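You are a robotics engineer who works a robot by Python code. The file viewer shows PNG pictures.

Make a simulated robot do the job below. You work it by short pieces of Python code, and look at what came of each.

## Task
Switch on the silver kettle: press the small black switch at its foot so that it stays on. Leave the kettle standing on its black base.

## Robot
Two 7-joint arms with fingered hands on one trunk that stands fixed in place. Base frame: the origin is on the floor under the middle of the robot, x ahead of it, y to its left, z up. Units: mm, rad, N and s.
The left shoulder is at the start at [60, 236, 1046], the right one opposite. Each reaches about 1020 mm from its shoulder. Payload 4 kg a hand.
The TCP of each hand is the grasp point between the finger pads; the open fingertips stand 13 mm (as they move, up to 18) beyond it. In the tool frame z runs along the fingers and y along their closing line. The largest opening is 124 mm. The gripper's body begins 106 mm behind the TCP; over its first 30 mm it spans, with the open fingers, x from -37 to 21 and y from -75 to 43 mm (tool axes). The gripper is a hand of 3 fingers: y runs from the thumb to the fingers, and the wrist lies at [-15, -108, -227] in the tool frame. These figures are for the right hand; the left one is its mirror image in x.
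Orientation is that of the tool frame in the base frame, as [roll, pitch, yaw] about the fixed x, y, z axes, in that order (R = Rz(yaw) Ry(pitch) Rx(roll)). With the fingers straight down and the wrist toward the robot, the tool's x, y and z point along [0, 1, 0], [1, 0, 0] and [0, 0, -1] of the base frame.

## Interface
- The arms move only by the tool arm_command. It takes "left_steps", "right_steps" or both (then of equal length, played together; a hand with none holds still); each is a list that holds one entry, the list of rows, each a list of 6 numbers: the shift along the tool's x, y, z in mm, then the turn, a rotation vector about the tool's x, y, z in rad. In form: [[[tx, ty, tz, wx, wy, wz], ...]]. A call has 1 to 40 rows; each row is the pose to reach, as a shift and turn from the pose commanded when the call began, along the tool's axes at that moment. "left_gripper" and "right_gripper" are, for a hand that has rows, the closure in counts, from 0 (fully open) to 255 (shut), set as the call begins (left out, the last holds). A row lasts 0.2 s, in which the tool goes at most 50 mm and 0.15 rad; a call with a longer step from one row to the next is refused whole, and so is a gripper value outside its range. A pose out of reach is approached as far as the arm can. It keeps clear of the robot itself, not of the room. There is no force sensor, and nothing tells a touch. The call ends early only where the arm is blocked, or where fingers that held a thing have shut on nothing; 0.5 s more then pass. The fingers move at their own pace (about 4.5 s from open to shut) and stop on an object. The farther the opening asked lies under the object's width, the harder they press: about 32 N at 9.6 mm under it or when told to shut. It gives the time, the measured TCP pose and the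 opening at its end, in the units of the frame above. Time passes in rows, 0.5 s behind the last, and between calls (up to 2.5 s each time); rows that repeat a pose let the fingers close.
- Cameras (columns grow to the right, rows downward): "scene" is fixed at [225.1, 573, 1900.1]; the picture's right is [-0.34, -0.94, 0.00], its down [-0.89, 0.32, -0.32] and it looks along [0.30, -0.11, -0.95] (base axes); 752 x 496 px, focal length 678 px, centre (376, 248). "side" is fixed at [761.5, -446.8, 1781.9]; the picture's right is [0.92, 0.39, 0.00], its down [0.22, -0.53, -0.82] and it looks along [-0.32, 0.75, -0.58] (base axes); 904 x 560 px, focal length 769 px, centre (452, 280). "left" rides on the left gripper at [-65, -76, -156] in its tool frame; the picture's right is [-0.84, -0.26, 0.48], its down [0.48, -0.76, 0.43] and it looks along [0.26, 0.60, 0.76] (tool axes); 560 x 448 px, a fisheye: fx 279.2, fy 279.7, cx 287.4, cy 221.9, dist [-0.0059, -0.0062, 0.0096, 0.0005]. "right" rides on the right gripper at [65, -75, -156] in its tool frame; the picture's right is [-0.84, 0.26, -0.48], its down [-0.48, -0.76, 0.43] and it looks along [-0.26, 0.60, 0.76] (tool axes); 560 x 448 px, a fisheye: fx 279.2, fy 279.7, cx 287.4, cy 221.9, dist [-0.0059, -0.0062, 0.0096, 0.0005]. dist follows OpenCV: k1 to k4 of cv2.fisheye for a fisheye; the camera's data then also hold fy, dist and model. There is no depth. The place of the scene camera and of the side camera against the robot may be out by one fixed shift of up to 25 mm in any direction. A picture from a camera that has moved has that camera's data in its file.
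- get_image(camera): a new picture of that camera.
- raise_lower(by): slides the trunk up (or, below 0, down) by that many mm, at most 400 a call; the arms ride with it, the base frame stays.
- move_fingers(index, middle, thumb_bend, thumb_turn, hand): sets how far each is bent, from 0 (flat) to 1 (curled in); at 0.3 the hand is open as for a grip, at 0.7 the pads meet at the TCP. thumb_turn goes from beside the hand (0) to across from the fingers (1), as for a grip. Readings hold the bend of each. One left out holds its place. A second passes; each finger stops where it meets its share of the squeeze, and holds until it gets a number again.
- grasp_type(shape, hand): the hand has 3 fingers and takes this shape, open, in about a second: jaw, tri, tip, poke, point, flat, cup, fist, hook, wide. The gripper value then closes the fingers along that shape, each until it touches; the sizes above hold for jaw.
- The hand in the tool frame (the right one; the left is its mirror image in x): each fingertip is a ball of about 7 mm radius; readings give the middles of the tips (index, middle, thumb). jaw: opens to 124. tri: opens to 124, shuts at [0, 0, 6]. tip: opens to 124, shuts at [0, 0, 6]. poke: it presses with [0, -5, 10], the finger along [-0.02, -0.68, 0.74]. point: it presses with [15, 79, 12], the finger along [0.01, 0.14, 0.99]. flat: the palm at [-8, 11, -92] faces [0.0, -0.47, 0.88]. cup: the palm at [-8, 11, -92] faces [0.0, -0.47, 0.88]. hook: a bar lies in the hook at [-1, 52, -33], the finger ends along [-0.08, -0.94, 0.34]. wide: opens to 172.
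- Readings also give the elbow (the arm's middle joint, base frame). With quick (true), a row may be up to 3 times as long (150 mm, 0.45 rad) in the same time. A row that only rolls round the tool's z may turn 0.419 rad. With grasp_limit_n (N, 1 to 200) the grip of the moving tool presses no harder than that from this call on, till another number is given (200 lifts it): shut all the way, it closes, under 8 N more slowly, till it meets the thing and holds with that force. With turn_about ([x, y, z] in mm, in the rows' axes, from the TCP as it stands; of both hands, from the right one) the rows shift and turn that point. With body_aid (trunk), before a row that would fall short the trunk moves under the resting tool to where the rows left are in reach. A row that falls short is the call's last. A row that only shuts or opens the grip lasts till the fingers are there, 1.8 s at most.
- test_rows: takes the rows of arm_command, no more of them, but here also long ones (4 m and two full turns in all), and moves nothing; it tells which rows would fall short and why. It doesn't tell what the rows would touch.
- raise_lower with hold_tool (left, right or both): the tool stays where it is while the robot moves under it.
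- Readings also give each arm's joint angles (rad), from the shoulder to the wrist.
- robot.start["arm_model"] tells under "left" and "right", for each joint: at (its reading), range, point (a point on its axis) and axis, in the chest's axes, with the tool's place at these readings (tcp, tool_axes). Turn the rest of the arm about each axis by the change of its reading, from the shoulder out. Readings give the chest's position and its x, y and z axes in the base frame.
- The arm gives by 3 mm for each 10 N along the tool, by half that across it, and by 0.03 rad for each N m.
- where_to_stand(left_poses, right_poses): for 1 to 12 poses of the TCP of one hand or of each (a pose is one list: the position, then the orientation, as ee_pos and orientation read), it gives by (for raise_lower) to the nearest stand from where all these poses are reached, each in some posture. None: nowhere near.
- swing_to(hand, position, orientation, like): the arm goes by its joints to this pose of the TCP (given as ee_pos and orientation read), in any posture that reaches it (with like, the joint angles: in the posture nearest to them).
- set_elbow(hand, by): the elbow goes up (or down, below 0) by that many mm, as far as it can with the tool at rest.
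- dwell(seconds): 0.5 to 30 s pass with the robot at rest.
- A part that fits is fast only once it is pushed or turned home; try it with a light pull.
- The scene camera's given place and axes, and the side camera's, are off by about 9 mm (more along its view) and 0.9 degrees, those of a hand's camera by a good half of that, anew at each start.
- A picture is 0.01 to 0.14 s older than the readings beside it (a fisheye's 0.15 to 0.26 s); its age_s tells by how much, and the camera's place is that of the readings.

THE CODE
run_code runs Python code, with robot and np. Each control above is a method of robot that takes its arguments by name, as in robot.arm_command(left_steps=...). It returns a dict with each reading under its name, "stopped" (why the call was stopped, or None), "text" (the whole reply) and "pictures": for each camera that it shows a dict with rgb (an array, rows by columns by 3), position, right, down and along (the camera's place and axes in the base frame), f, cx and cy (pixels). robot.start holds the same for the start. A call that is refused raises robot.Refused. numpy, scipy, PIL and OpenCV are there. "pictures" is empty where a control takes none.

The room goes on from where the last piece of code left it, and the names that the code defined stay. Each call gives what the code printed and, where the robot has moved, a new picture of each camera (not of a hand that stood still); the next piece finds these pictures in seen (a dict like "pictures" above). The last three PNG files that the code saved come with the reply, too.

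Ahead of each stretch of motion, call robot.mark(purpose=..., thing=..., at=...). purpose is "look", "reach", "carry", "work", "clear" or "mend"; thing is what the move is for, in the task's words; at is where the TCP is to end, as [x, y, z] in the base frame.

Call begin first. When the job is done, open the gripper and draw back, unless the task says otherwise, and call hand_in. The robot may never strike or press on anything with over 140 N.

Request:
begin()

```text
The code runs in /workdir/runs/start0.
clock: 0.0
left_ee_pos: [457.1, 527.7, 1189.2]
left_orientation: [-3.141, 0.0, 1.571]
left_width: 123.9
left_shape: jaw
left_bend: [0.3, 0.3, 0.3, 0.98]
left_fingertips: [[-7.6, 68.7, 4.8], [8.8, 68.9, 4.4], [0.2, -68.7, 1.9]]
left_joint angles: [0.403, -0.199, -0.082, 1.721, 0.033, 0.897, -0.62]
left_elbow: [21.8, 359.7, 1422.4]
right_ee_pos: [589.6, 102.6, 1169.6]
right_orientation: [3.142, 0.001, 1.569]
right_width: 123.9
right_shape: jaw
right_bend: [0.3, 0.3, 0.3, 0.98]
right_fingertips: [[7.6, 69.7, 5.3], [-9.0, 69.1, 4.9], [0.2, -68.9, 2.3]]
right_joint angles: [-0.654, 0.543, 0.199, 1.414, -0.899, 1.11, 1.084]
right_elbow: [246.1, -204.6, 1400.1]
trunk travel left (down, up): [-409.0, 181.0]
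chest position: [1.8, 1.5, 1045.3]
chest axes: [[1.0, -0.0002, -0.0013], [0.0002, 1.0, -0.0012], [0.0013, 0.0012, 1.0]]
at 0 s; pictures: scene, right, left, side
```

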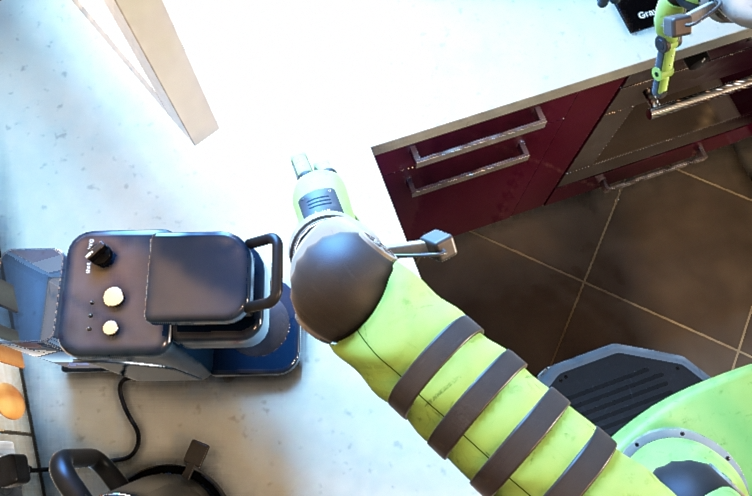

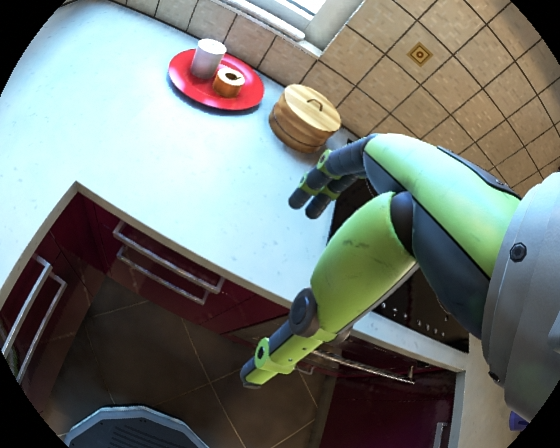

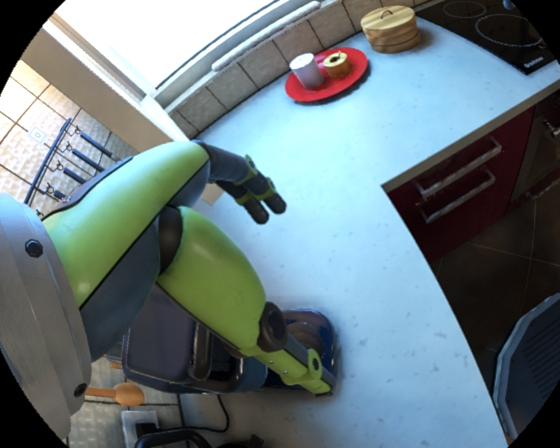

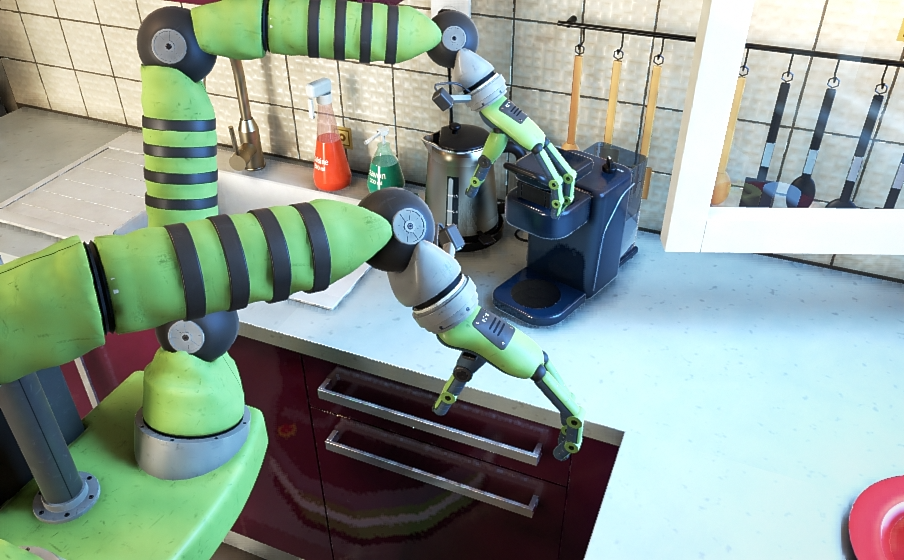

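```python
from PIL import Image
import cv2
S=robot.start
print(S.keys())
P=S['pictures']
for k,v in P.items():
    print(k,{a:(b if a!='rgb' else b.shape) for a,b in v.items()})
def crop(p,box,s,name):
    im=Image.fromarray(p['rgb']).crop(box)
    im=im.resize((im.width*s,im.height*s),Image.BICUBIC); im.save(name)
crop(P['scene'],(0,346,300,496),4,'a.png')
crop(P['side'],(400,100,660,330),4,'b.png')
crop(P['left'],(100,340,350,448),4,'c.png')
print(S['arm_model'])
```

```text
dict_keys(['stopped', 'text', 'clock', 'left_ee_pos', 'left_orientation', 'left_width', 'left_shape', 'left_bend', 'left_fingertips', 'left_joint angles', 'left_elbow', 'right_ee_pos', 'right_orientation', 'right_width', 'right_shape', 'right_bend', 'right_fingertips', 'right_joint angles', 'right_elbow', 'trunk travel left (down, up)', 'chest position', 'chest axes', 'pictures', 'arm_model'])
scene {'position': array([ 225.1,  573. , 1900.1]), 'right': array([-0.3355, -0.942 ,  0.    ]), 'down': array([-0.8936,  0.3183, -0.3166]), 'along': array([ 0.2982, -0.1062, -0.9486]), 'f': 677.9, 'cx': 376.0, 'cy': 248.0, 'age_s': 0.032, 'rgb': (496, 752, 3)}
right {'position': array([ 514.9,  167.9, 1326. ]), 'right': array([ 0.2559, -0.8373,  0.4832]), 'down': array([-0.7606, -0.4829, -0.434 ]), 'along': array([ 0.5968, -0.2564, -0.7603]), 'f': 279.2, 'cx': 287.4, 'cy': 221.9, 'fy': 279.7, 'dist': array([-0.0059, -0.0062,  0.0096,  0.0005]), 'model': 'fisheye', 'age_s': 0.165, 'rgb': (448, 560, 3)}
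left {'position': array([ 382.7,  462.6, 1345.3]), 'right': array([-0.2575, -0.8384, -0.4805]), 'down': array([-0.761 ,  0.4824, -0.4337]), 'along': array([ 0.5954,  0.254 , -0.7622]), 'f': 279.2, 'cx': 287.4, 'cy': 221.9, 'fy': 279.7, 'dist': array([-0.0059, -0.0062,  0.0096,  0.0005]), 'model': 'fisheye', 'age_s': 0.197, 'rgb': (448, 560, 3)}
side {'position': array([ 761.5, -446.8, 1781.9]), 'right': array([0.9214, 0.3885, 0.    ]), 'down': array([ 0.2242, -0.5317, -0.8167]), 'along': array([-0.3173,  0.7525, -0.5771]), 'f': 769.3, 'cx': 452.0, 'cy': 280.0, 'age_s': 0.016, 'rgb': (560, 904, 3)}
{'left': {'at': [0.403, -0.19967, -0.0829, 1.72177, 0.03281, 0.89762, -0.61959], 'range': [[-2.25147, 2.25147], [-1.46608, 2.05949], [-2.56563, 2.56563], [0.03491, 2.56563], [-2.86234, 2.86234], [-2.00713, 2.00713], [-3.00197, 3.00197]], 'point': [[58.9, 175.6, -161.1], [58.7, 234.4, 0.6], [36.8, 265.6, 113.6], [19.7, 358.1, 378.5], [122.7, 425.2, 402.0], [345.9, 539.9, 373.5], [388.1, 539.9, 317.7]], 'axis': [[-0.0012, 0.3418, 0.9398], [-0.3918, 0.8645, -0.3149], [0.1836, -0.262, -0.9475], [-0.465, 0.826, -0.3185], [-0.8838, -0.454, 0.113], [-0.4631, 0.8146, -0.3491], [-0.603, -0.0009, 0.7978]], 'slides': [False, False, False, False, False, False, False], 'tcp': [453.9, 525.0, 146.9], 'tool_axes': [[0.0002, 1.0, 0.0013], [1.0, -0.0002, 0.0015], [0.0015, 0.0013, -1.0]]}, 'right': {'at': [-0.65432, 0.54332, 0.19862, 1.41389, -0.89937, 1.1102, 1.08367], 'range': [[-2.25147, 2.25147], [-1.46608, 2.05949], [-2.56563, 2.56563], [0.03491, 2.56563], [-2.86234, 2.86234], [-2.00713, 2.00713], [-3.00197, 3.00197]], 'point': [[58.9, -177.6, -161.5], [58.7, -236.8, 0.1], [107.5, -236.7, 108.9], [242.7, -204.9, 353.2], [327.0, -115.8, 378.2], [479.3, 84.1, 352.9], [521.6, 84.2, 297.1]], 'axis':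 [[0.0012, 0.344, -0.939], [-0.609, 0.745, 0.2722], [0.4091, 0.0011, 0.9125], [-0.7311, 0.5988, 0.327], [0.6033, 0.7912, -0.1002], [-0.7044, 0.4696, -0.5323], [0.6033, 0.0009, -0.7975]], 'slides': [False, False, False, False, False, False, False], 'tcp': [587.3, 99.5, 126.4], 'tool_axes': [[0.0008, 1.0, 0.0017], [1.0, -0.0008, 0.0018], [0.0018, 0.0017, -1.0]]}}
at 0 s; pictures: a.png, b.png, c.png
```

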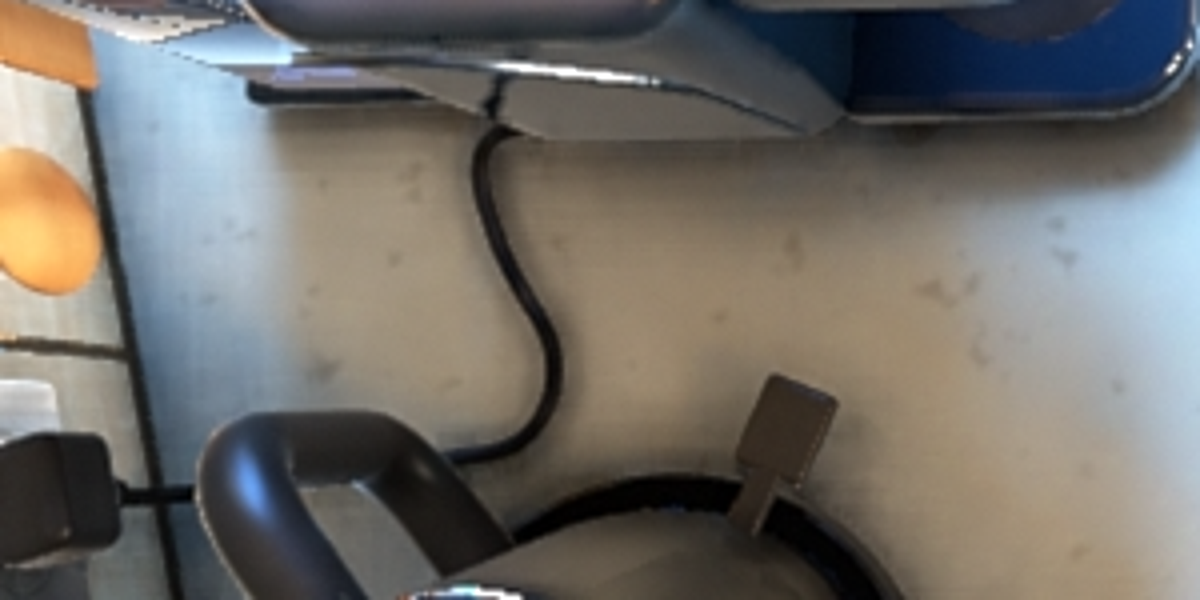

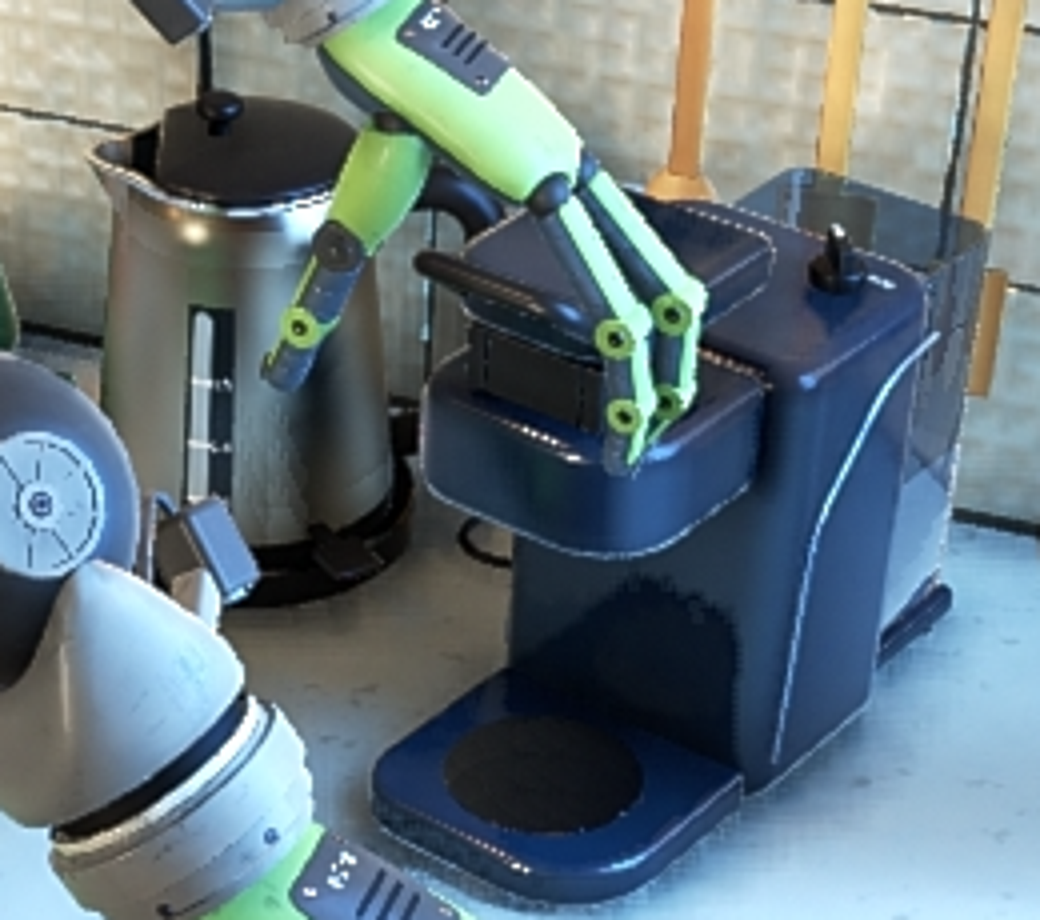

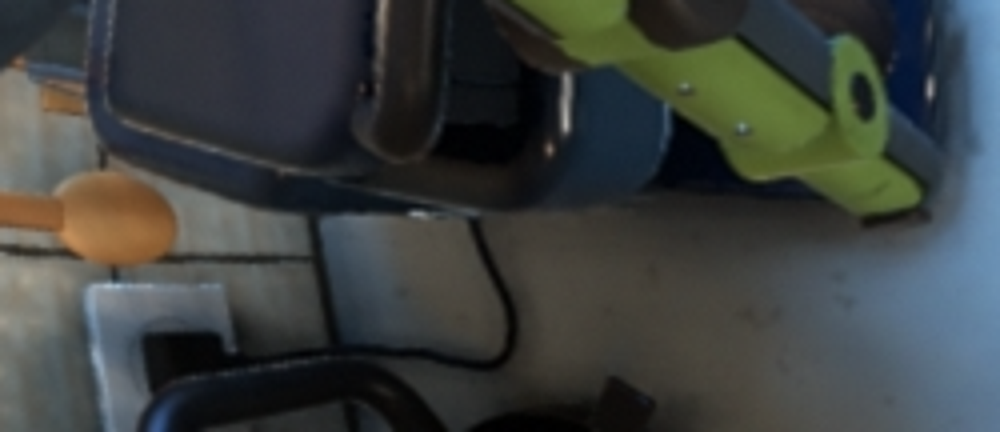

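```python
from scipy.spatial.transform import Rotation as Rot
np.set_printoptions(precision=3,suppress=True)
def ray(p,u,v):
    if p.get('model')=='fisheye':
        K=np.array([[p['f'],0,p['cx']],[0,p['fy'],p['cy']],[0,0,1]])
        xy=cv2.fisheye.undistortPoints(np.array([[[u,v]]],float),K,np.array(p['dist'],float))[0,0]
    else: xy=((u-p['cx'])/p['f'],(v-p['cy'])/p['f'])
    d=p['right']*xy[0]+p['down']*xy[1]+p['along']
    return np.array(p['position'],float),d/np.linalg.norm(d)
def proj(p,X):
    d=np.array(X,float)-p['position']; c=np.array([d@p['right'],d@p['down'],d@p['along']])
    if p.get('model')=='fisheye':
        r=np.hypot(c[0],c[1]); th=np.arctan2(r,c[2]); k=p['dist']
        td=th*(1+k[0]*th**2+k[1]*th**4+k[2]*th**6+k[3]*th**8)
        return np.array([p['cx']+p['f']*td*c[0]/r,p['cy']+p['fy']*td*c[1]/r])
    return np.array([p['cx']+p['f']*c[0]/c[2],p['cy']+p['f']*c[1]/c[2]])
def tri(*rs):
    A=np.zeros((3,3));b=np.zeros(3)
    for o,d in rs:
        M=np.eye(3)-np.outer(d,d);A+=M;b+=M@o
    X=np.linalg.solve(A,b)
    return X,[round(float(np.linalg.norm(np.cross(X-o,d))),1) for o,d in rs]
def atz(r,z):
    o,d=r; return o+d*(z-o[2])/d[2]
sc,sd,lf,rt=P['scene'],P['side'],P['left'],P['right']
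print('switch',tri(ray(sc,196.5,453),ray(sd,486.3,239.3)),tri(ray(sc,196.5,453),ray(sd,486.3,239.3),ray(lf,255.5,442)))
print('counter corner',tri(ray(sc,372,148),ray(sd,624,432),ray(lf,381,185),ray(rt,77,181)))
print('counter corner hands',tri(ray(lf,381,185),ray(rt,77,181)))
print('counter corner fixed',tri(ray(sc,372,148),ray(sd,624,432)))
print('coffee knob',tri(ray(sc,98,255),ray(sd,609,163)))
def g(p,box,s,name,gam=0.5):
    a=(255*(p['rgb']/255.)**gam).astype(np.uint8)
    im=Image.fromarray(a).crop(box)
    im.resize((im.width*s,im.height*s),Image.BICUBIC).save(name)
g(sd,(450,200,530,260),12,'a.png')
g(sc,(150,426,240,496),12,'b.png')
g(lf,(215,408,285,448),12,'c.png')
for h in('left','right'):
    R=Rot.from_euler('xyz',S[h+'_orientation']).as_matrix()
    for t in S[h+'_fingertips']:
        X=S[h+'_ee_pos']+R@t
        print(h,X,proj(sc,X),proj(sd,X),proj(P[h],X))
```

```text
switch (array([323.951, 784.887, 961.253]), [6.9, 6.9]) (array([327.509, 779.597, 954.404]), [10.5, 11.1, 15.1])
counter corner (array([690.06 , 407.554, 914.625]), [7.8, 8.9, 5.0, 11.7])
counter corner hands (array([701.672, 407.287, 891.846]), [1.1, 1.1])
counter corner fixed (array([687.848, 411.206, 922.992]), [5.2, 5.2])
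coffee knob (array([ 545.369,  786.604, 1173.355]), [5.4, 5.4])
left [ 525.799  520.114 1184.359] [331.288 196.399] [558.266 227.065] [277.705 207.645]
left [ 525.996  536.514 1184.759] [317.548 200.578] [561.51  221.641] [260.697 217.264]
left [ 388.399  527.886 1187.341] [364.582 308.743] [474.462 205.119] [321.54  388.015]
right [ 659.311  110.069 1164.264] [600.562  14.164] [568.348 456.564] [296.395 207.284]
right [ 658.682   93.471 1164.681] [612.498  10.731] [563.383 467.416] [313.291 217.726]
right [ 520.7    102.921 1167.328] [655.597 100.1  ] [444.435 421.746] [251.491 387.799]
at 0 s; pictures: a.png, b.png, c.png
```

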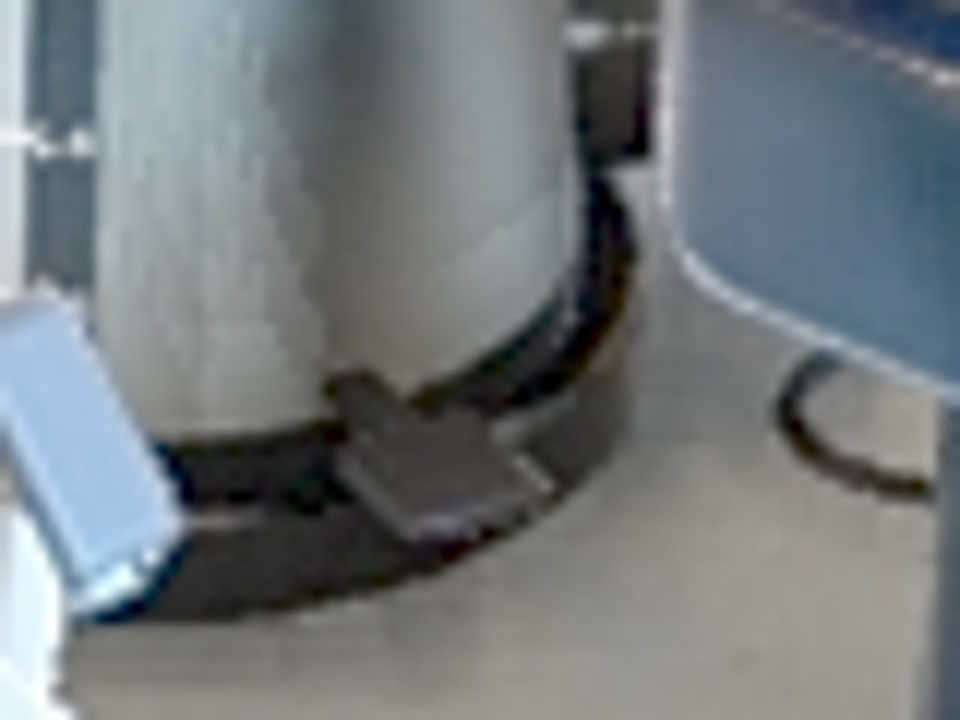

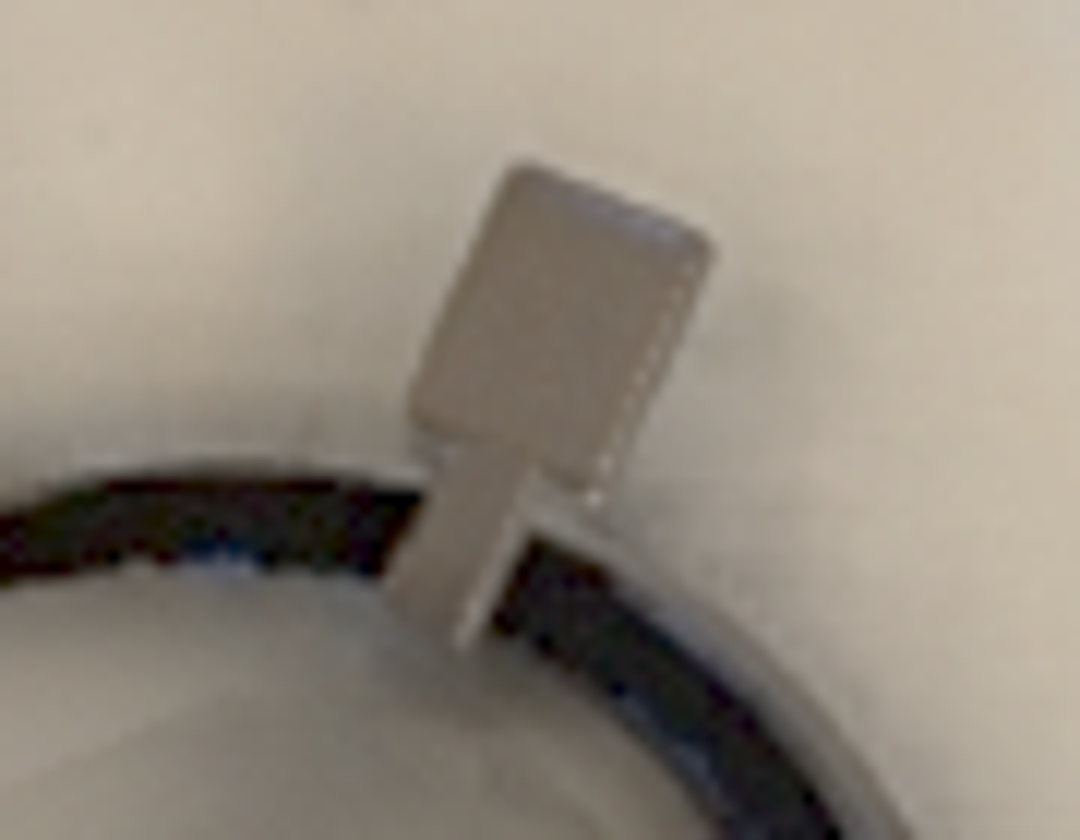

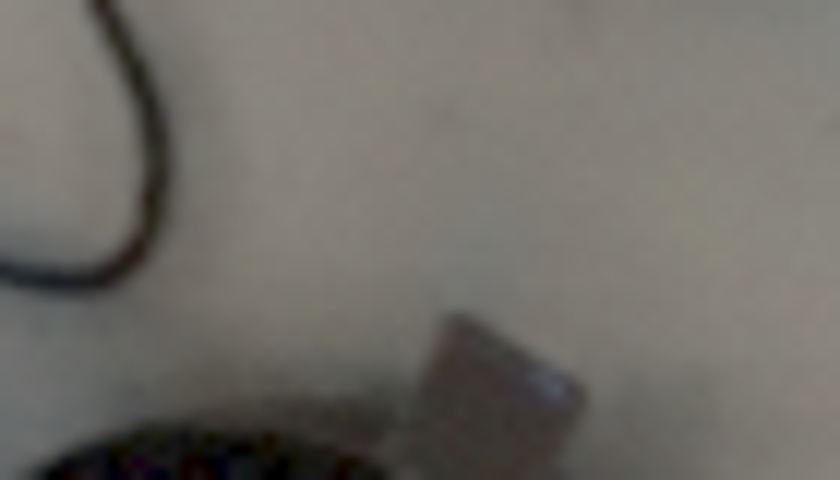

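```python
from PIL import ImageDraw
def tips(S,h):
    R=Rot.from_euler('xyz',S[h+'_orientation']).as_matrix()
    return [np.array(S[h+'_ee_pos'])+R@t for t in S[h+'_fingertips']]
def tile(p,box,s,pts=(),gam=0.8):
    a=(255*(p['rgb']/255.)**gam).astype(np.uint8)
    im=Image.fromarray(a).crop(box); im=im.resize((im.width*s,im.height*s),Image.BICUBIC)
    d=ImageDraw.Draw(im)
    for X in pts:
        u,v=(proj(p,X)+0.5-np.array(box[:2]))*s
        d.ellipse([u-3,v-3,u+3,v+3],fill='red')
    return im
def mosaic(ims,name,cols):
    w=max(i.width for i in ims);h=max(i.height for i in ims)
    M=Image.new('RGB',(w*cols,h*((len(ims)+cols-1)//cols)))
    for k,i in enumerate(ims): M.paste(i,(k%cols*w,k//cols*h))
    M.save(name)
T=tips(S,'left')+tips(S,'right')
mosaic([tile(sd,(450,165,510,225),8,T),tile(sd,(530,180,590,240),8,T),tile(sd,(415,375,475,435),8,T),tile(sd,(540,415,600,475),8,T)],'a.png',2)
mosaic([tile(sc,(630,55,690,115),8,T),tile(sc,(580,0,640,60),8,T),tile(lf,(235,175,295,235),8,T),tile(lf,(290,345,350,405),8,T),tile(rt,(280,170,340,230),8,T),tile(rt,(225,345,285,405),8,T)],'b.png',3)
```

```text
at 0 s; pictures: a.png, b.png
```

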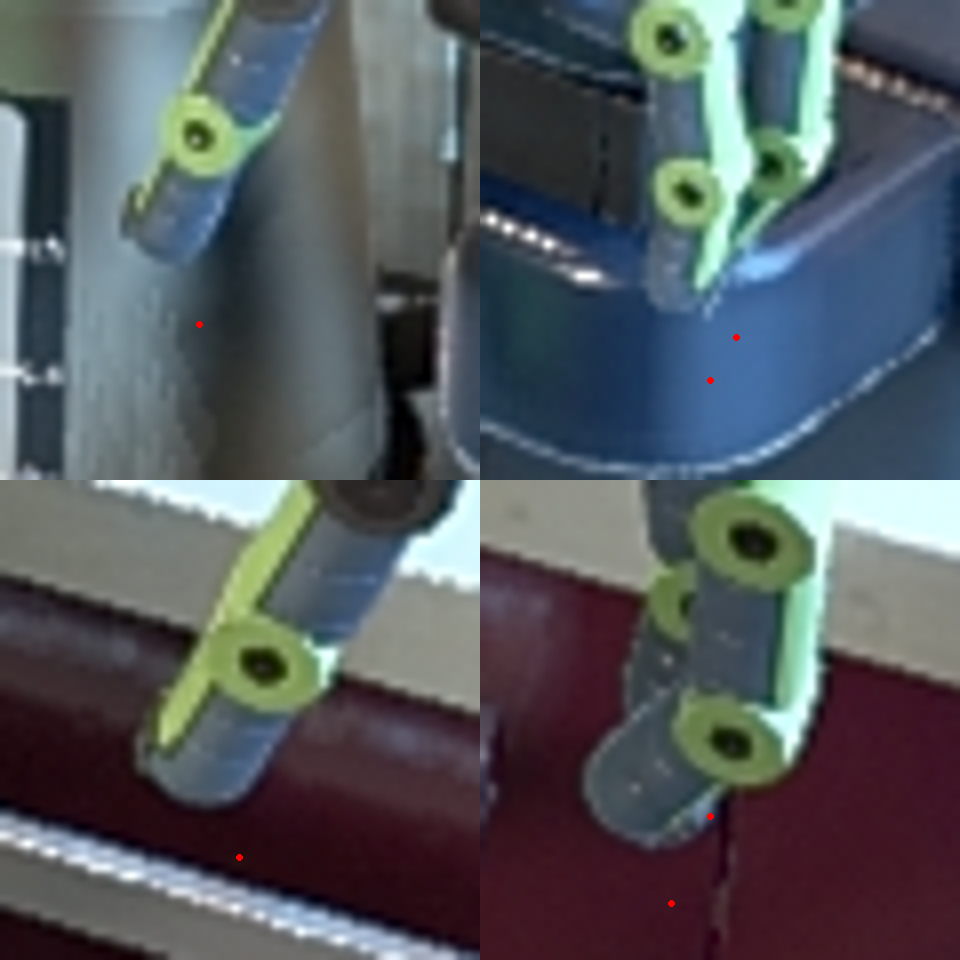

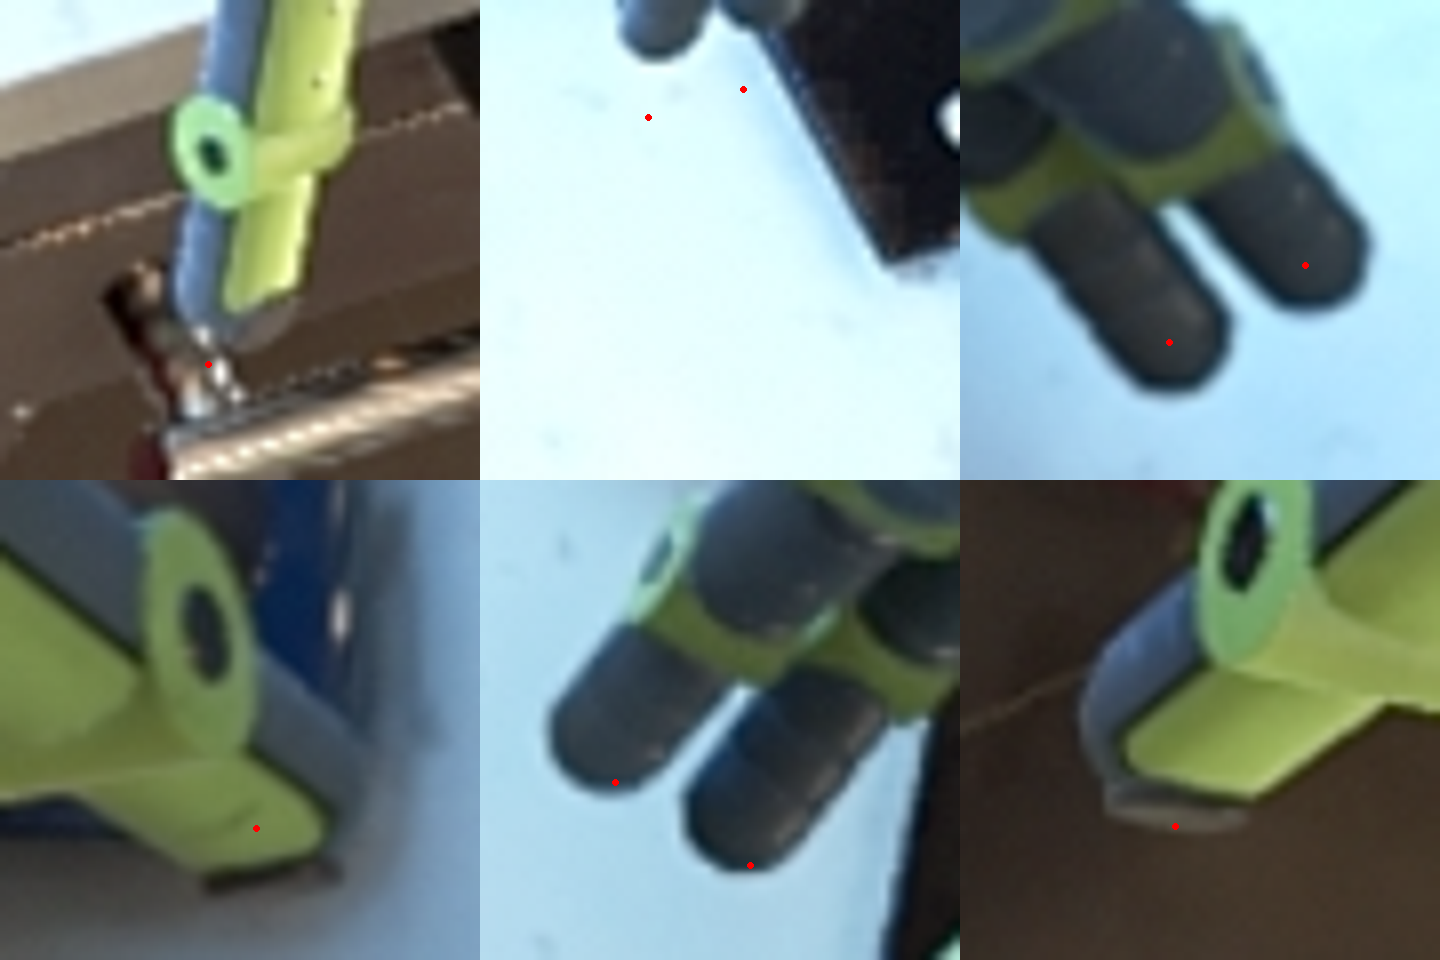

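```python
mosaic([tile(sc,(360,90,560,210),4),tile(lf,(370,120,570,240),4),tile(rt,(60,170,260,320),4),tile(sd,(300,360,650,540),2)],'a.png',2)
mosaic([tile(sc,(0,210,320,400),4)],'b.png',1)
mosaic([tile(sd,(640,0,904,280),3),tile(lf,(0,0,280,240),3)],'c.png',2)
```

```text
at 0 s; pictures: a.png, b.png, c.png
```

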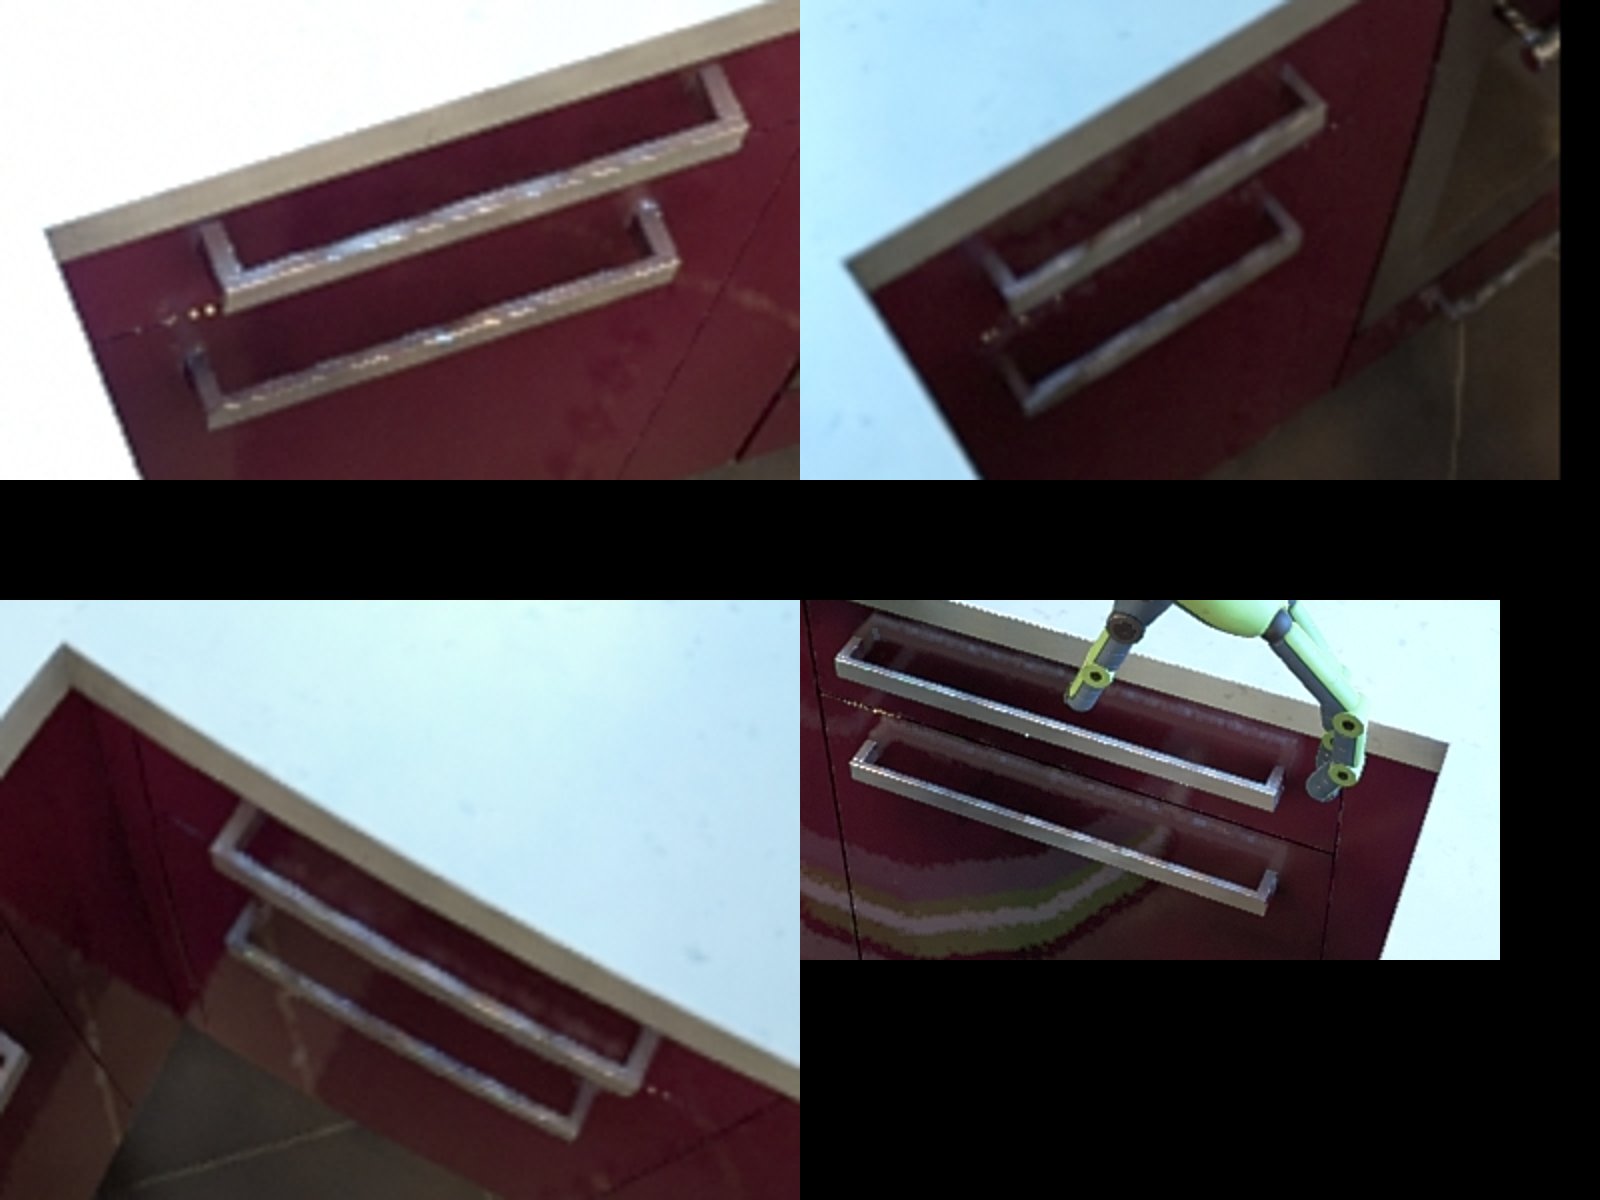

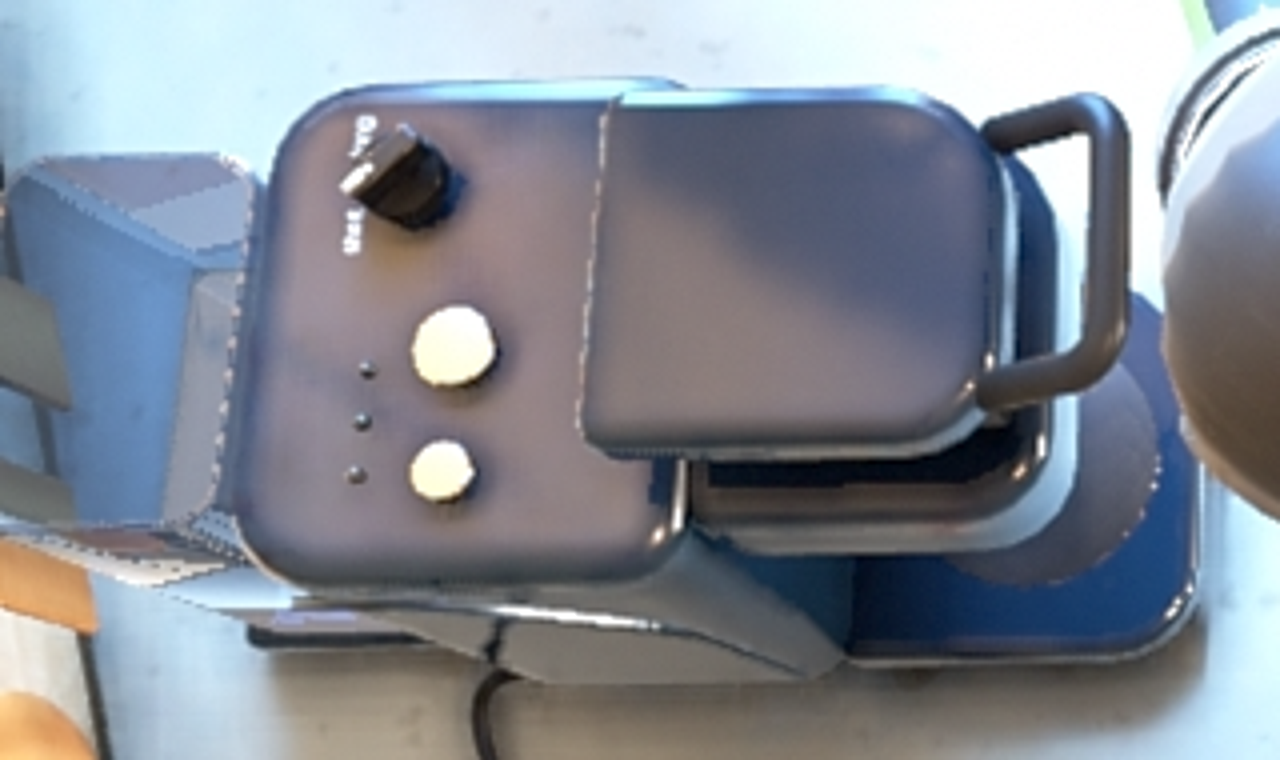

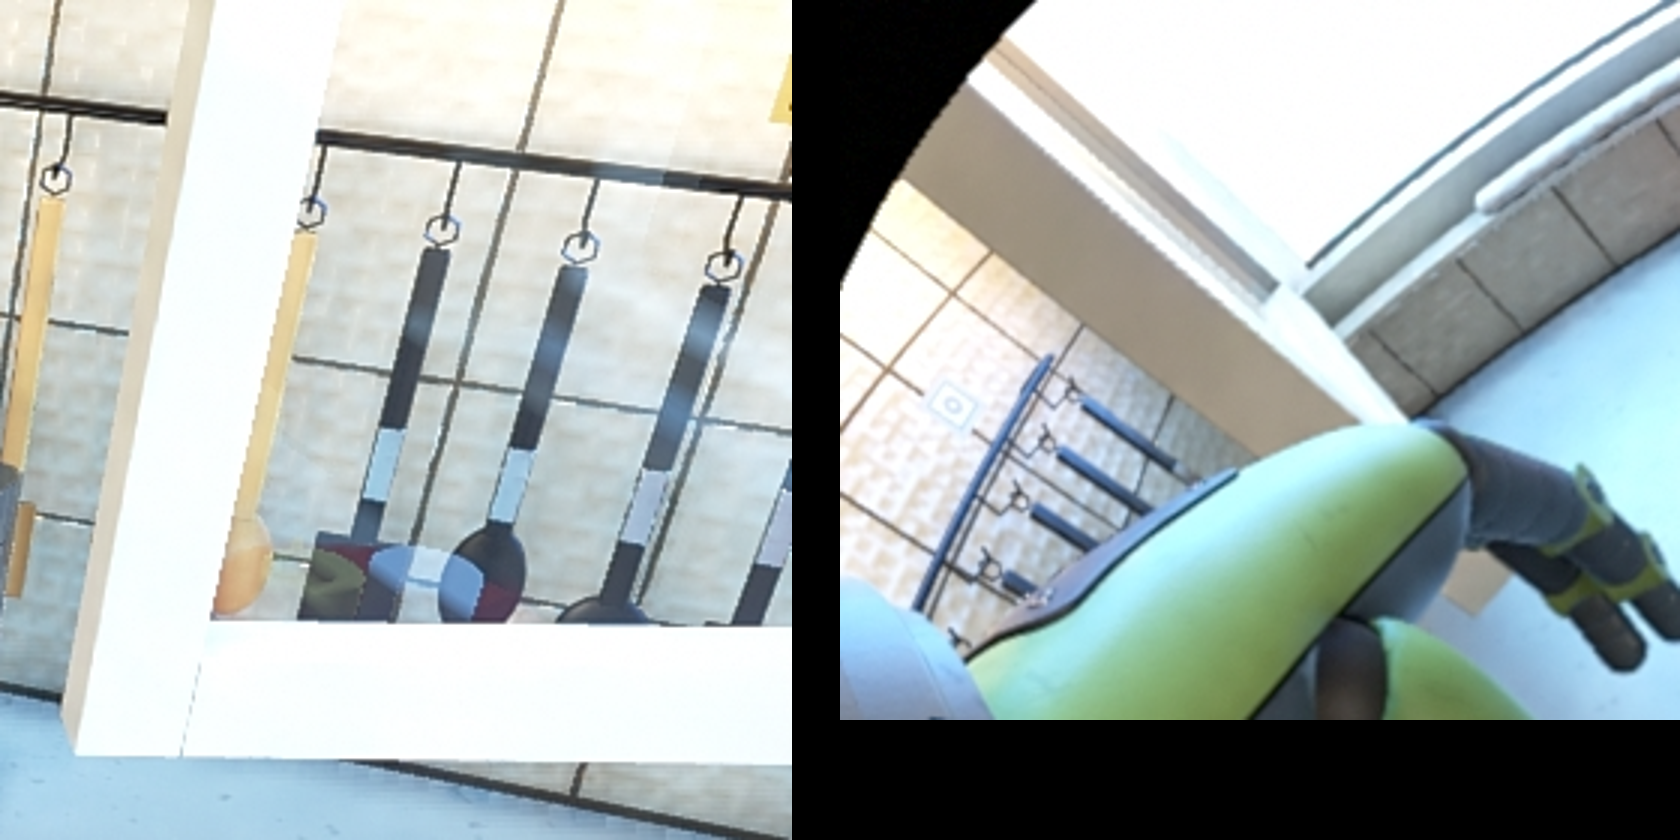

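```python
from scipy.optimize import least_squares
def px(x,y,box,s,off=(0,0)): return ((x-off[0])/s+box[0]-.5,(y-off[1])/s+box[1]-.5)
PIC={'sc0':('scene',sc),'sd0':('side',sd),'lf0':('left',lf),'rt0':('right',rt)}
TL,TR=tips(S,'left'),tips(S,'right')
known=[('sd0',TL[2],(470.75,193.0),1.2),('sd0',TL[0],(554.5,214.5),1.2),('sd0',TR[2],(440.1,408.9),1.5),('sd0',TR[1],(559.75,453.25),1.5),
('sc0',TR[2],(658.5,91.4),1.5),('sc0',TR[0],(602,1.4),1.5),
('lf0',TL[0],(278,205.75),1.2),('lf0',TL[1],(260.5,215.75),1.2),('lf0',TL[2],(324.5,383),3),
('rt0',TR[0],(296,201.1),1.2),('rt0',TR[1],(313,210.5),1.2),('rt0',TR[2],(252,375),3)]
A=lambda x,y:px(x,y,(360,90),4);B=lambda x,y:px(x,y,(370,120),4,(800,0));C=lambda x,y:px(x,y,(60,170),4,(0,600));D=lambda x,y:px(x,y,(300,360),2,(800,600))
sS=lambda x,y:px(x,y,(150,426),12);sD=lambda x,y:px(x,y,(450,200),12);sL=lambda x,y:px(x,y,(215,408),12)
feat={'corner':{'sc0':A(45,229),'lf0':B(843,262),'rt0':C(66,644),'sd0':D(1448,744)},
'h1':{'sc0':A(227,293),'lf0':B(1010,297),'rt0':C(212,851)},
'h2':{'sc0':A(748,123),'lf0':B(1326,106),'rt0':C(638,1080)},
'h3':{'sc0':A(211,411),'lf0':B(1027,403),'rt0':C(227,940)},
'h4':{'sc0':A(679,260),'lf0':B(1301,232),'rt0':C(577,1128)},
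'swA':{'sc0':sS(515,155),'sd0':sD(555,485),'lf0':sL(450,310)},
'swB':{'sc0':sS(718,243),'sd0':sD(420,535),'lf0':sL(590,388)},
'swC':{'sc0':sS(590,495),'sd0':sD(337,455)},
'swD':{'sc0':sS(403,415),'sd0':sD(467,408)},
'stem':{'sc0':sS(422,615),'sd0':sD(348,378)},
'sash1':{'sc0':(195,144.5),'sd0':px(61,712,(640,0),3),'lf0':px(1472,615,(0,0),3,(840,0))},
'sash2':{'sc0':(217.5,128),'sd0':px(76,754,(640,0),3)},
'knobw':{'sc0':px(355,180,(0,210),4),'sd0':px(838,232,(400,100),4)},
'chandle':{'sc0':px(1095,365,(0,210),4),'sd0':px(428,264,(400,100),4)},
}
cams=['scene','side','left','right']
def corr(p,c):
    R=np.stack([p['right'],p['down'],p['along']],1)
    R2=R@Rot.from_rotvec(c[3:]).as_matrix()
    q=dict(p);q['position']=p['position']+R@c[:3];q['right'],q['down'],q['along']=R2.T
    return q
def BA(verbose=True):
    names=list(feat)
    x0=np.concatenate([np.zeros(24)]+[tri(*[ray(PIC[k][1],*uv) for k,uv in feat[n].items()])[0] for n in names])
    def res(x):
        cs={c:x[6*i:6*i+6] for i,c in enumerate(cams)}
        Q={k:corr(p,cs[c]) for k,(c,p) in PIC.items()}
        r=[]
        for c in cams:
            f=c in('scene','side')
            r+=list(cs[c][:3]/(12 if f else 3.5))+list(cs[c][3:]/(0.011 if f else 0.006))
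        for k,X,uv,s in known: r+=list((proj(Q[k],X)-uv)/s)
        for i,n in enumerate(names):
            for k,uv in feat[n].items(): r+=list((proj(Q[k],x[24+3*i:27+3*i])-uv)/0.8)
        return np.array(r)
    o=least_squares(res,x0,x_scale='jac');x=o.x
    sdv=np.sqrt(np.diag(np.linalg.inv(o.jac.T@o.jac)))
    cs={c:x[6*i:6*i+6] for i,c in enumerate(cams)}
    F={n:x[24+3*i:27+3*i] for i,n in enumerate(names)}
    if verbose:
        print('cost',o.cost,len(o.fun),len(x),np.abs(o.fun).max())
        for c in cams:print(c,cs[c])
        for i,n in enumerate(names):print(n,F[n].round(1),sdv[24+3*i:27+3*i].round(1))
    return cs,F
cs,F=BA()
Q={k:corr(p,cs[c]) for k,(c,p) in PIC.items()}
zc=F['corner'][2]
for nm,uv,z in[('tray front-near',(297,370),zc+25),('tray/body',(211,375),zc+25),('body bottom',(135,380),zc),('head near',(262,338),1120),('body top near',(165,352),F['knobw'][2]-20),('body top back',(70,355),F['knobw'][2]-20)]:
    print(nm,atz(ray(Q['sc0'],*uv),z))
for uv in [sS(0,505),sS(260,462),sS(640,570),sS(900,820)]: print('base',atz(ray(Q['sc0'],*uv),zc+20))
for z in(1100,1130,1160,1190):print(z,'lid knob',atz(ray(Q['sd0'],454.5,127),z),'handle',atz(ray(Q['sc0'],62,460),z),'rim',atz(ray(Q['sc0'],118,494),z))
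```

```text
cost 12.120960302127665 122 66 1.962091926516261
scene [ 7.758  1.976 23.545 -0.006 -0.001 -0.005]
side [-0.442  1.217 -1.494 -0.015  0.005  0.   ]
left [-0.669  0.876 -2.473 -0.003  0.002  0.003]
right [ 0.39   4.517 -5.194 -0.005 -0.002  0.003]
corner [693.3 408.4 897.3] [1.8 1.6 2.8]
h1 [688.2 325.5 790. ] [2.9 1.7 5.7]
h2 [688.3  77.7 791.6] [3.7 3.1 8.2]
h3 [688.  325.4 655.9] [3.6 2.1 8.2]
h4 [687.5  79.8 657.1] [ 4.3  3.8 11.1]
swA [346.2 781.7 935.8] [1.8 3.4 4.2]
swB [330.  763.4 933. ] [1.9 3.3 4.2]
swC [308.4 783.7 931.6] [2.  3.5 4.6]
swD [323.7 800.7 934.5] [2.  3.6 4.6]
stem [302.2 803.9 933.6] [2.  3.7 4.7]
sash1 [ 671.3  649.7 1103.7] [1.8 2.  2.2]
sash2 [ 686.   616.8 1101. ] [1.8 2.2 2.4]
knobw [ 548.6  790.3 1156.2] [1.8 3.1 2.8]
chandle [ 417.5  608.2 1201.2] [1.5 2.2 2.2]
tray front-near [388.931 623.483 922.259]
tray/body [422.054 738.813 922.259]
body bottom [456.239 847.701 897.259]
head near [ 402.808  637.669 1120.   ]
body top near [ 419.356  740.609 1136.233]
body top back [ 450.519  839.337 1136.233]
base [330.777 849.986 917.259]
base [325.597 821.348 917.259]
base [300.279 784.014 917.259]
base [265.191 763.552 917.259]
1100 lid knob [ 202.988  911.365 1100.   ] handle [ 350.571  883.934 1100.   ] rim [ 295.918  833.851 1100.   ]
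1130 lid knob [ 227.58   851.516 1130.   ] handle [ 345.83   871.576 1130.   ] rim [ 293.287  823.427 1130.   ]
1160 lid knob [ 252.171  791.667 1160.   ] handle [ 341.089  859.219 1160.   ] rim [ 290.655  813.003 1160.   ]
1190 lid knob [ 276.762  731.818 1190.   ] handle [ 336.348  846.862 1190.   ] rim [ 288.024  802.579 1190.   ]
at 0 s; pictures: none, as the robot has not moved
```

```python
SW=np.mean([F[k] for k in('swA','swB','swC','swD')],0);print(SW)
def Rh(deg):
    a=np.radians(deg);y=np.array([np.cos(a),np.sin(a),0]);z=np.array([0,0,-1.]);return np.stack([np.cross(y,z),y,z],1)
TIP=np.array([-15,78,5.])
cmd=(np.array(S['left_ee_pos']),Rot.from_euler('xyz',S['left_orientation']).as_matrix())
def rows(poses,c):
    return [[list(map(float,np.r_[c[1].T@(p-c[0]),Rot.from_matrix(c[1].T@R).as_rotvec()])) for p,R in poses]]
def bez(Pts,t):
    Pts=[np.array(p,float) for p in Pts]
    while len(Pts)>1: Pts=[(1-t)*a+t*b for a,b in zip(Pts,Pts[1:])]
    return Pts[0]
HD=66
def plan():
    t0=cmd[0]+cmd[1]@TIP
    ctrl=[t0,(340,490,1177),(250,600,1130),(325,775,1090),SW+[0,0,7+40]]
    N=20;out=[]
    for i in range(1,N+1):
        u=i/N;s=0.5*u+0.5*(3*u*u-2*u**3)
        w=min(1,s/0.75);R=Rh(HD*(0.5*w+0.5*(3*w*w-2*w**3)))
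        out.append((bez(ctrl,s)-R@TIP,R))
    return out
path=plan()
balls=[((-15,78,5),8),((-15,72,-40),10),((-15,55,-85),12),((9,38,-45),10),((0,0,-30),20),((0,-30,-60),20),((0,20,-110),32),((0,-30,-130),38),((10,-70,-175),42),((15,-108,-227),48),((-65,-76,-156),28)]
KC=np.array([246,850.])
def clear(p,R):
    dc=dk=1e9
    for b,r in balls:
        X=p+R@np.array(b,float)
        q=X[:2]-[389,623];a=q@[0.285,0.958];n=q@[0.958,-0.285]
        d=np.linalg.norm([max(-25-a,a-330,0),max(-n,n-135,0),max(X[2]-1215,0)])-r;dc=min(dc,d)
        rk=np.interp(X[2],[920,1110],[76,62])
        d=np.hypot(max(np.linalg.norm(X[:2]-KC)-rk,0),max(X[2]-1135,0))-r;dk=min(dk,d)
    return round(dc),round(dk)
for p,R in path:print((p+R@TIP).round(),clear(p,R))
end=(path[-1][0]-[0,0,55],path[-1][1])
print(robot.test_rows(left_steps=rows(path+[end],cmd))['text'])
```

```text
[327.087 782.379 933.729]
[ 513.  511. 1183.] (31, 302)
[ 488.  510. 1181.] (39, 296)
[ 460.  512. 1179.] (47, 287)
[ 432.  516. 1175.] (52, 277)
[ 404.  525. 1170.] (56, 267)
[ 379.  537. 1164.] (52, 256)
[ 356.  553. 1156.] (44, 238)
[ 338.  573. 1147.] (43, 219)
[ 324.  597. 1137.] (50, 195)
[ 314.  622. 1126.] (64, 168)
[ 308.  649. 1113.] (76, 141)
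[ 307.  675. 1100.] (85, 114)
[ 308.  700. 1086.] (91, 90)
[ 311.  723. 1071.] (70, 70)
[ 315.  742. 1055.] (58, 54)
[ 319.  758. 1039.] (52, 42)
[ 322.  769. 1023.] (49, 35)
[ 325.  777. 1007.] (48, 30)
[327. 781. 993.] (47, 28)
[327. 782. 981.] (47, 26)
every row is in reach
left fingertips at the last pose, as now bent (base frame): [[316.0, 776.0, 927.0], [300.0, 783.0, 927.0], [252.0, 653.0, 930.0]]
at 0 s; pictures: scene, side
```

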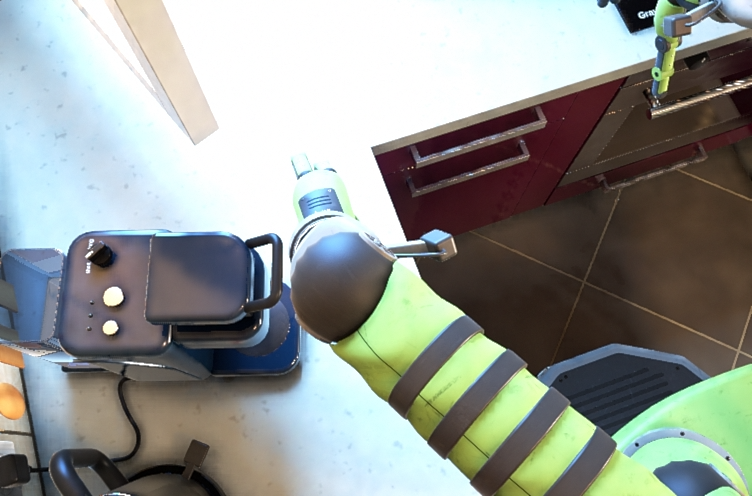

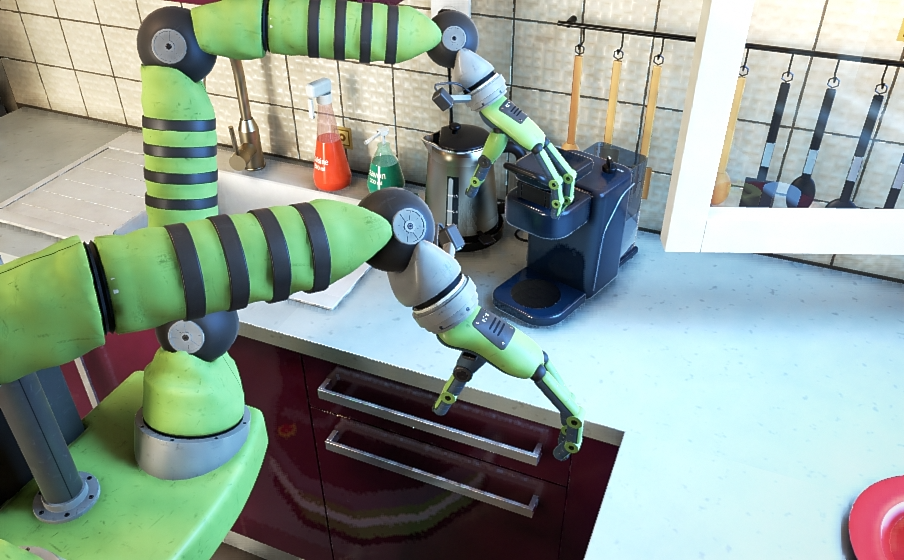

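```python
robot.mark(purpose='reach',thing="small black switch at the kettle's foot",at=[float(v) for v in path[-1][0].round()])
r=robot.grasp_type(shape='point',hand='left')
print(r['left_fingertips'],r['left_ee_pos'],r['stopped'])
r1=robot.arm_command(left_steps=rows(path,cmd));cmd=path[-1]
print(r1['text']);print(cmd[0],tips(r1,'left'))
```

```text
[[-14.8, 81.6, 3.1], [9.4, -11.8, -68.6], [-22.1, 51.5, -32.0]] [456.6, 527.4, 1189.0] None
clock: 6.8
left_ee_pos: [280.1, 717.1, 986.6]
left_orientation: [3.141, 0.0, 2.723]
left_width: 118.2
left_shape: point
left_bend: [0.25, 1.0, 1.0, 0.89]
left_fingertips: [[-13.9, 77.9, 5.3], [9.0, -11.2, -70.7], [-19.4, 49.4, -28.9]]
left_joint angles: [1.353, -0.131, 0.241, 2.093, -0.492, 0.236, 0.428]
left_elbow: [63.5, 361.0, 1427.7]
right_ee_pos: [589.6, 102.9, 1169.6]
right_orientation: [-3.14, 0.002, 1.569]
right_width: 123.9
right_shape: jaw
right_bend: [0.3, 0.3, 0.3, 0.98]
right_fingertips: [[7.6, 69.7, 5.3], [-9.0, 69.1, 4.9], [0.2, -68.9, 2.3]]
right_joint angles: [-0.654, 0.545, 0.199, 1.412, -0.899, 1.112, 1.082]
right_elbow: [245.5, -201.1, 1399.0]
left joints allow a turn about the tool's z of: [0.0, 0.0]
trunk travel left (down, up): [-409.0, 181.0]
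chest position: [1.7, 1.6, 1045.3]
chest axes: [[1.0, 0.0, -0.0012], [0.0, 1.0, -0.0013], [0.0012, 0.0013, 1.0]]
[281.659 717.224 985.729] [array([324.466, 782.627, 981.346]), array([ 267.307,  710.487, 1057.293]), array([ 317.898,  754.334, 1015.529])]
at 7 s; pictures: scene, left, side
```

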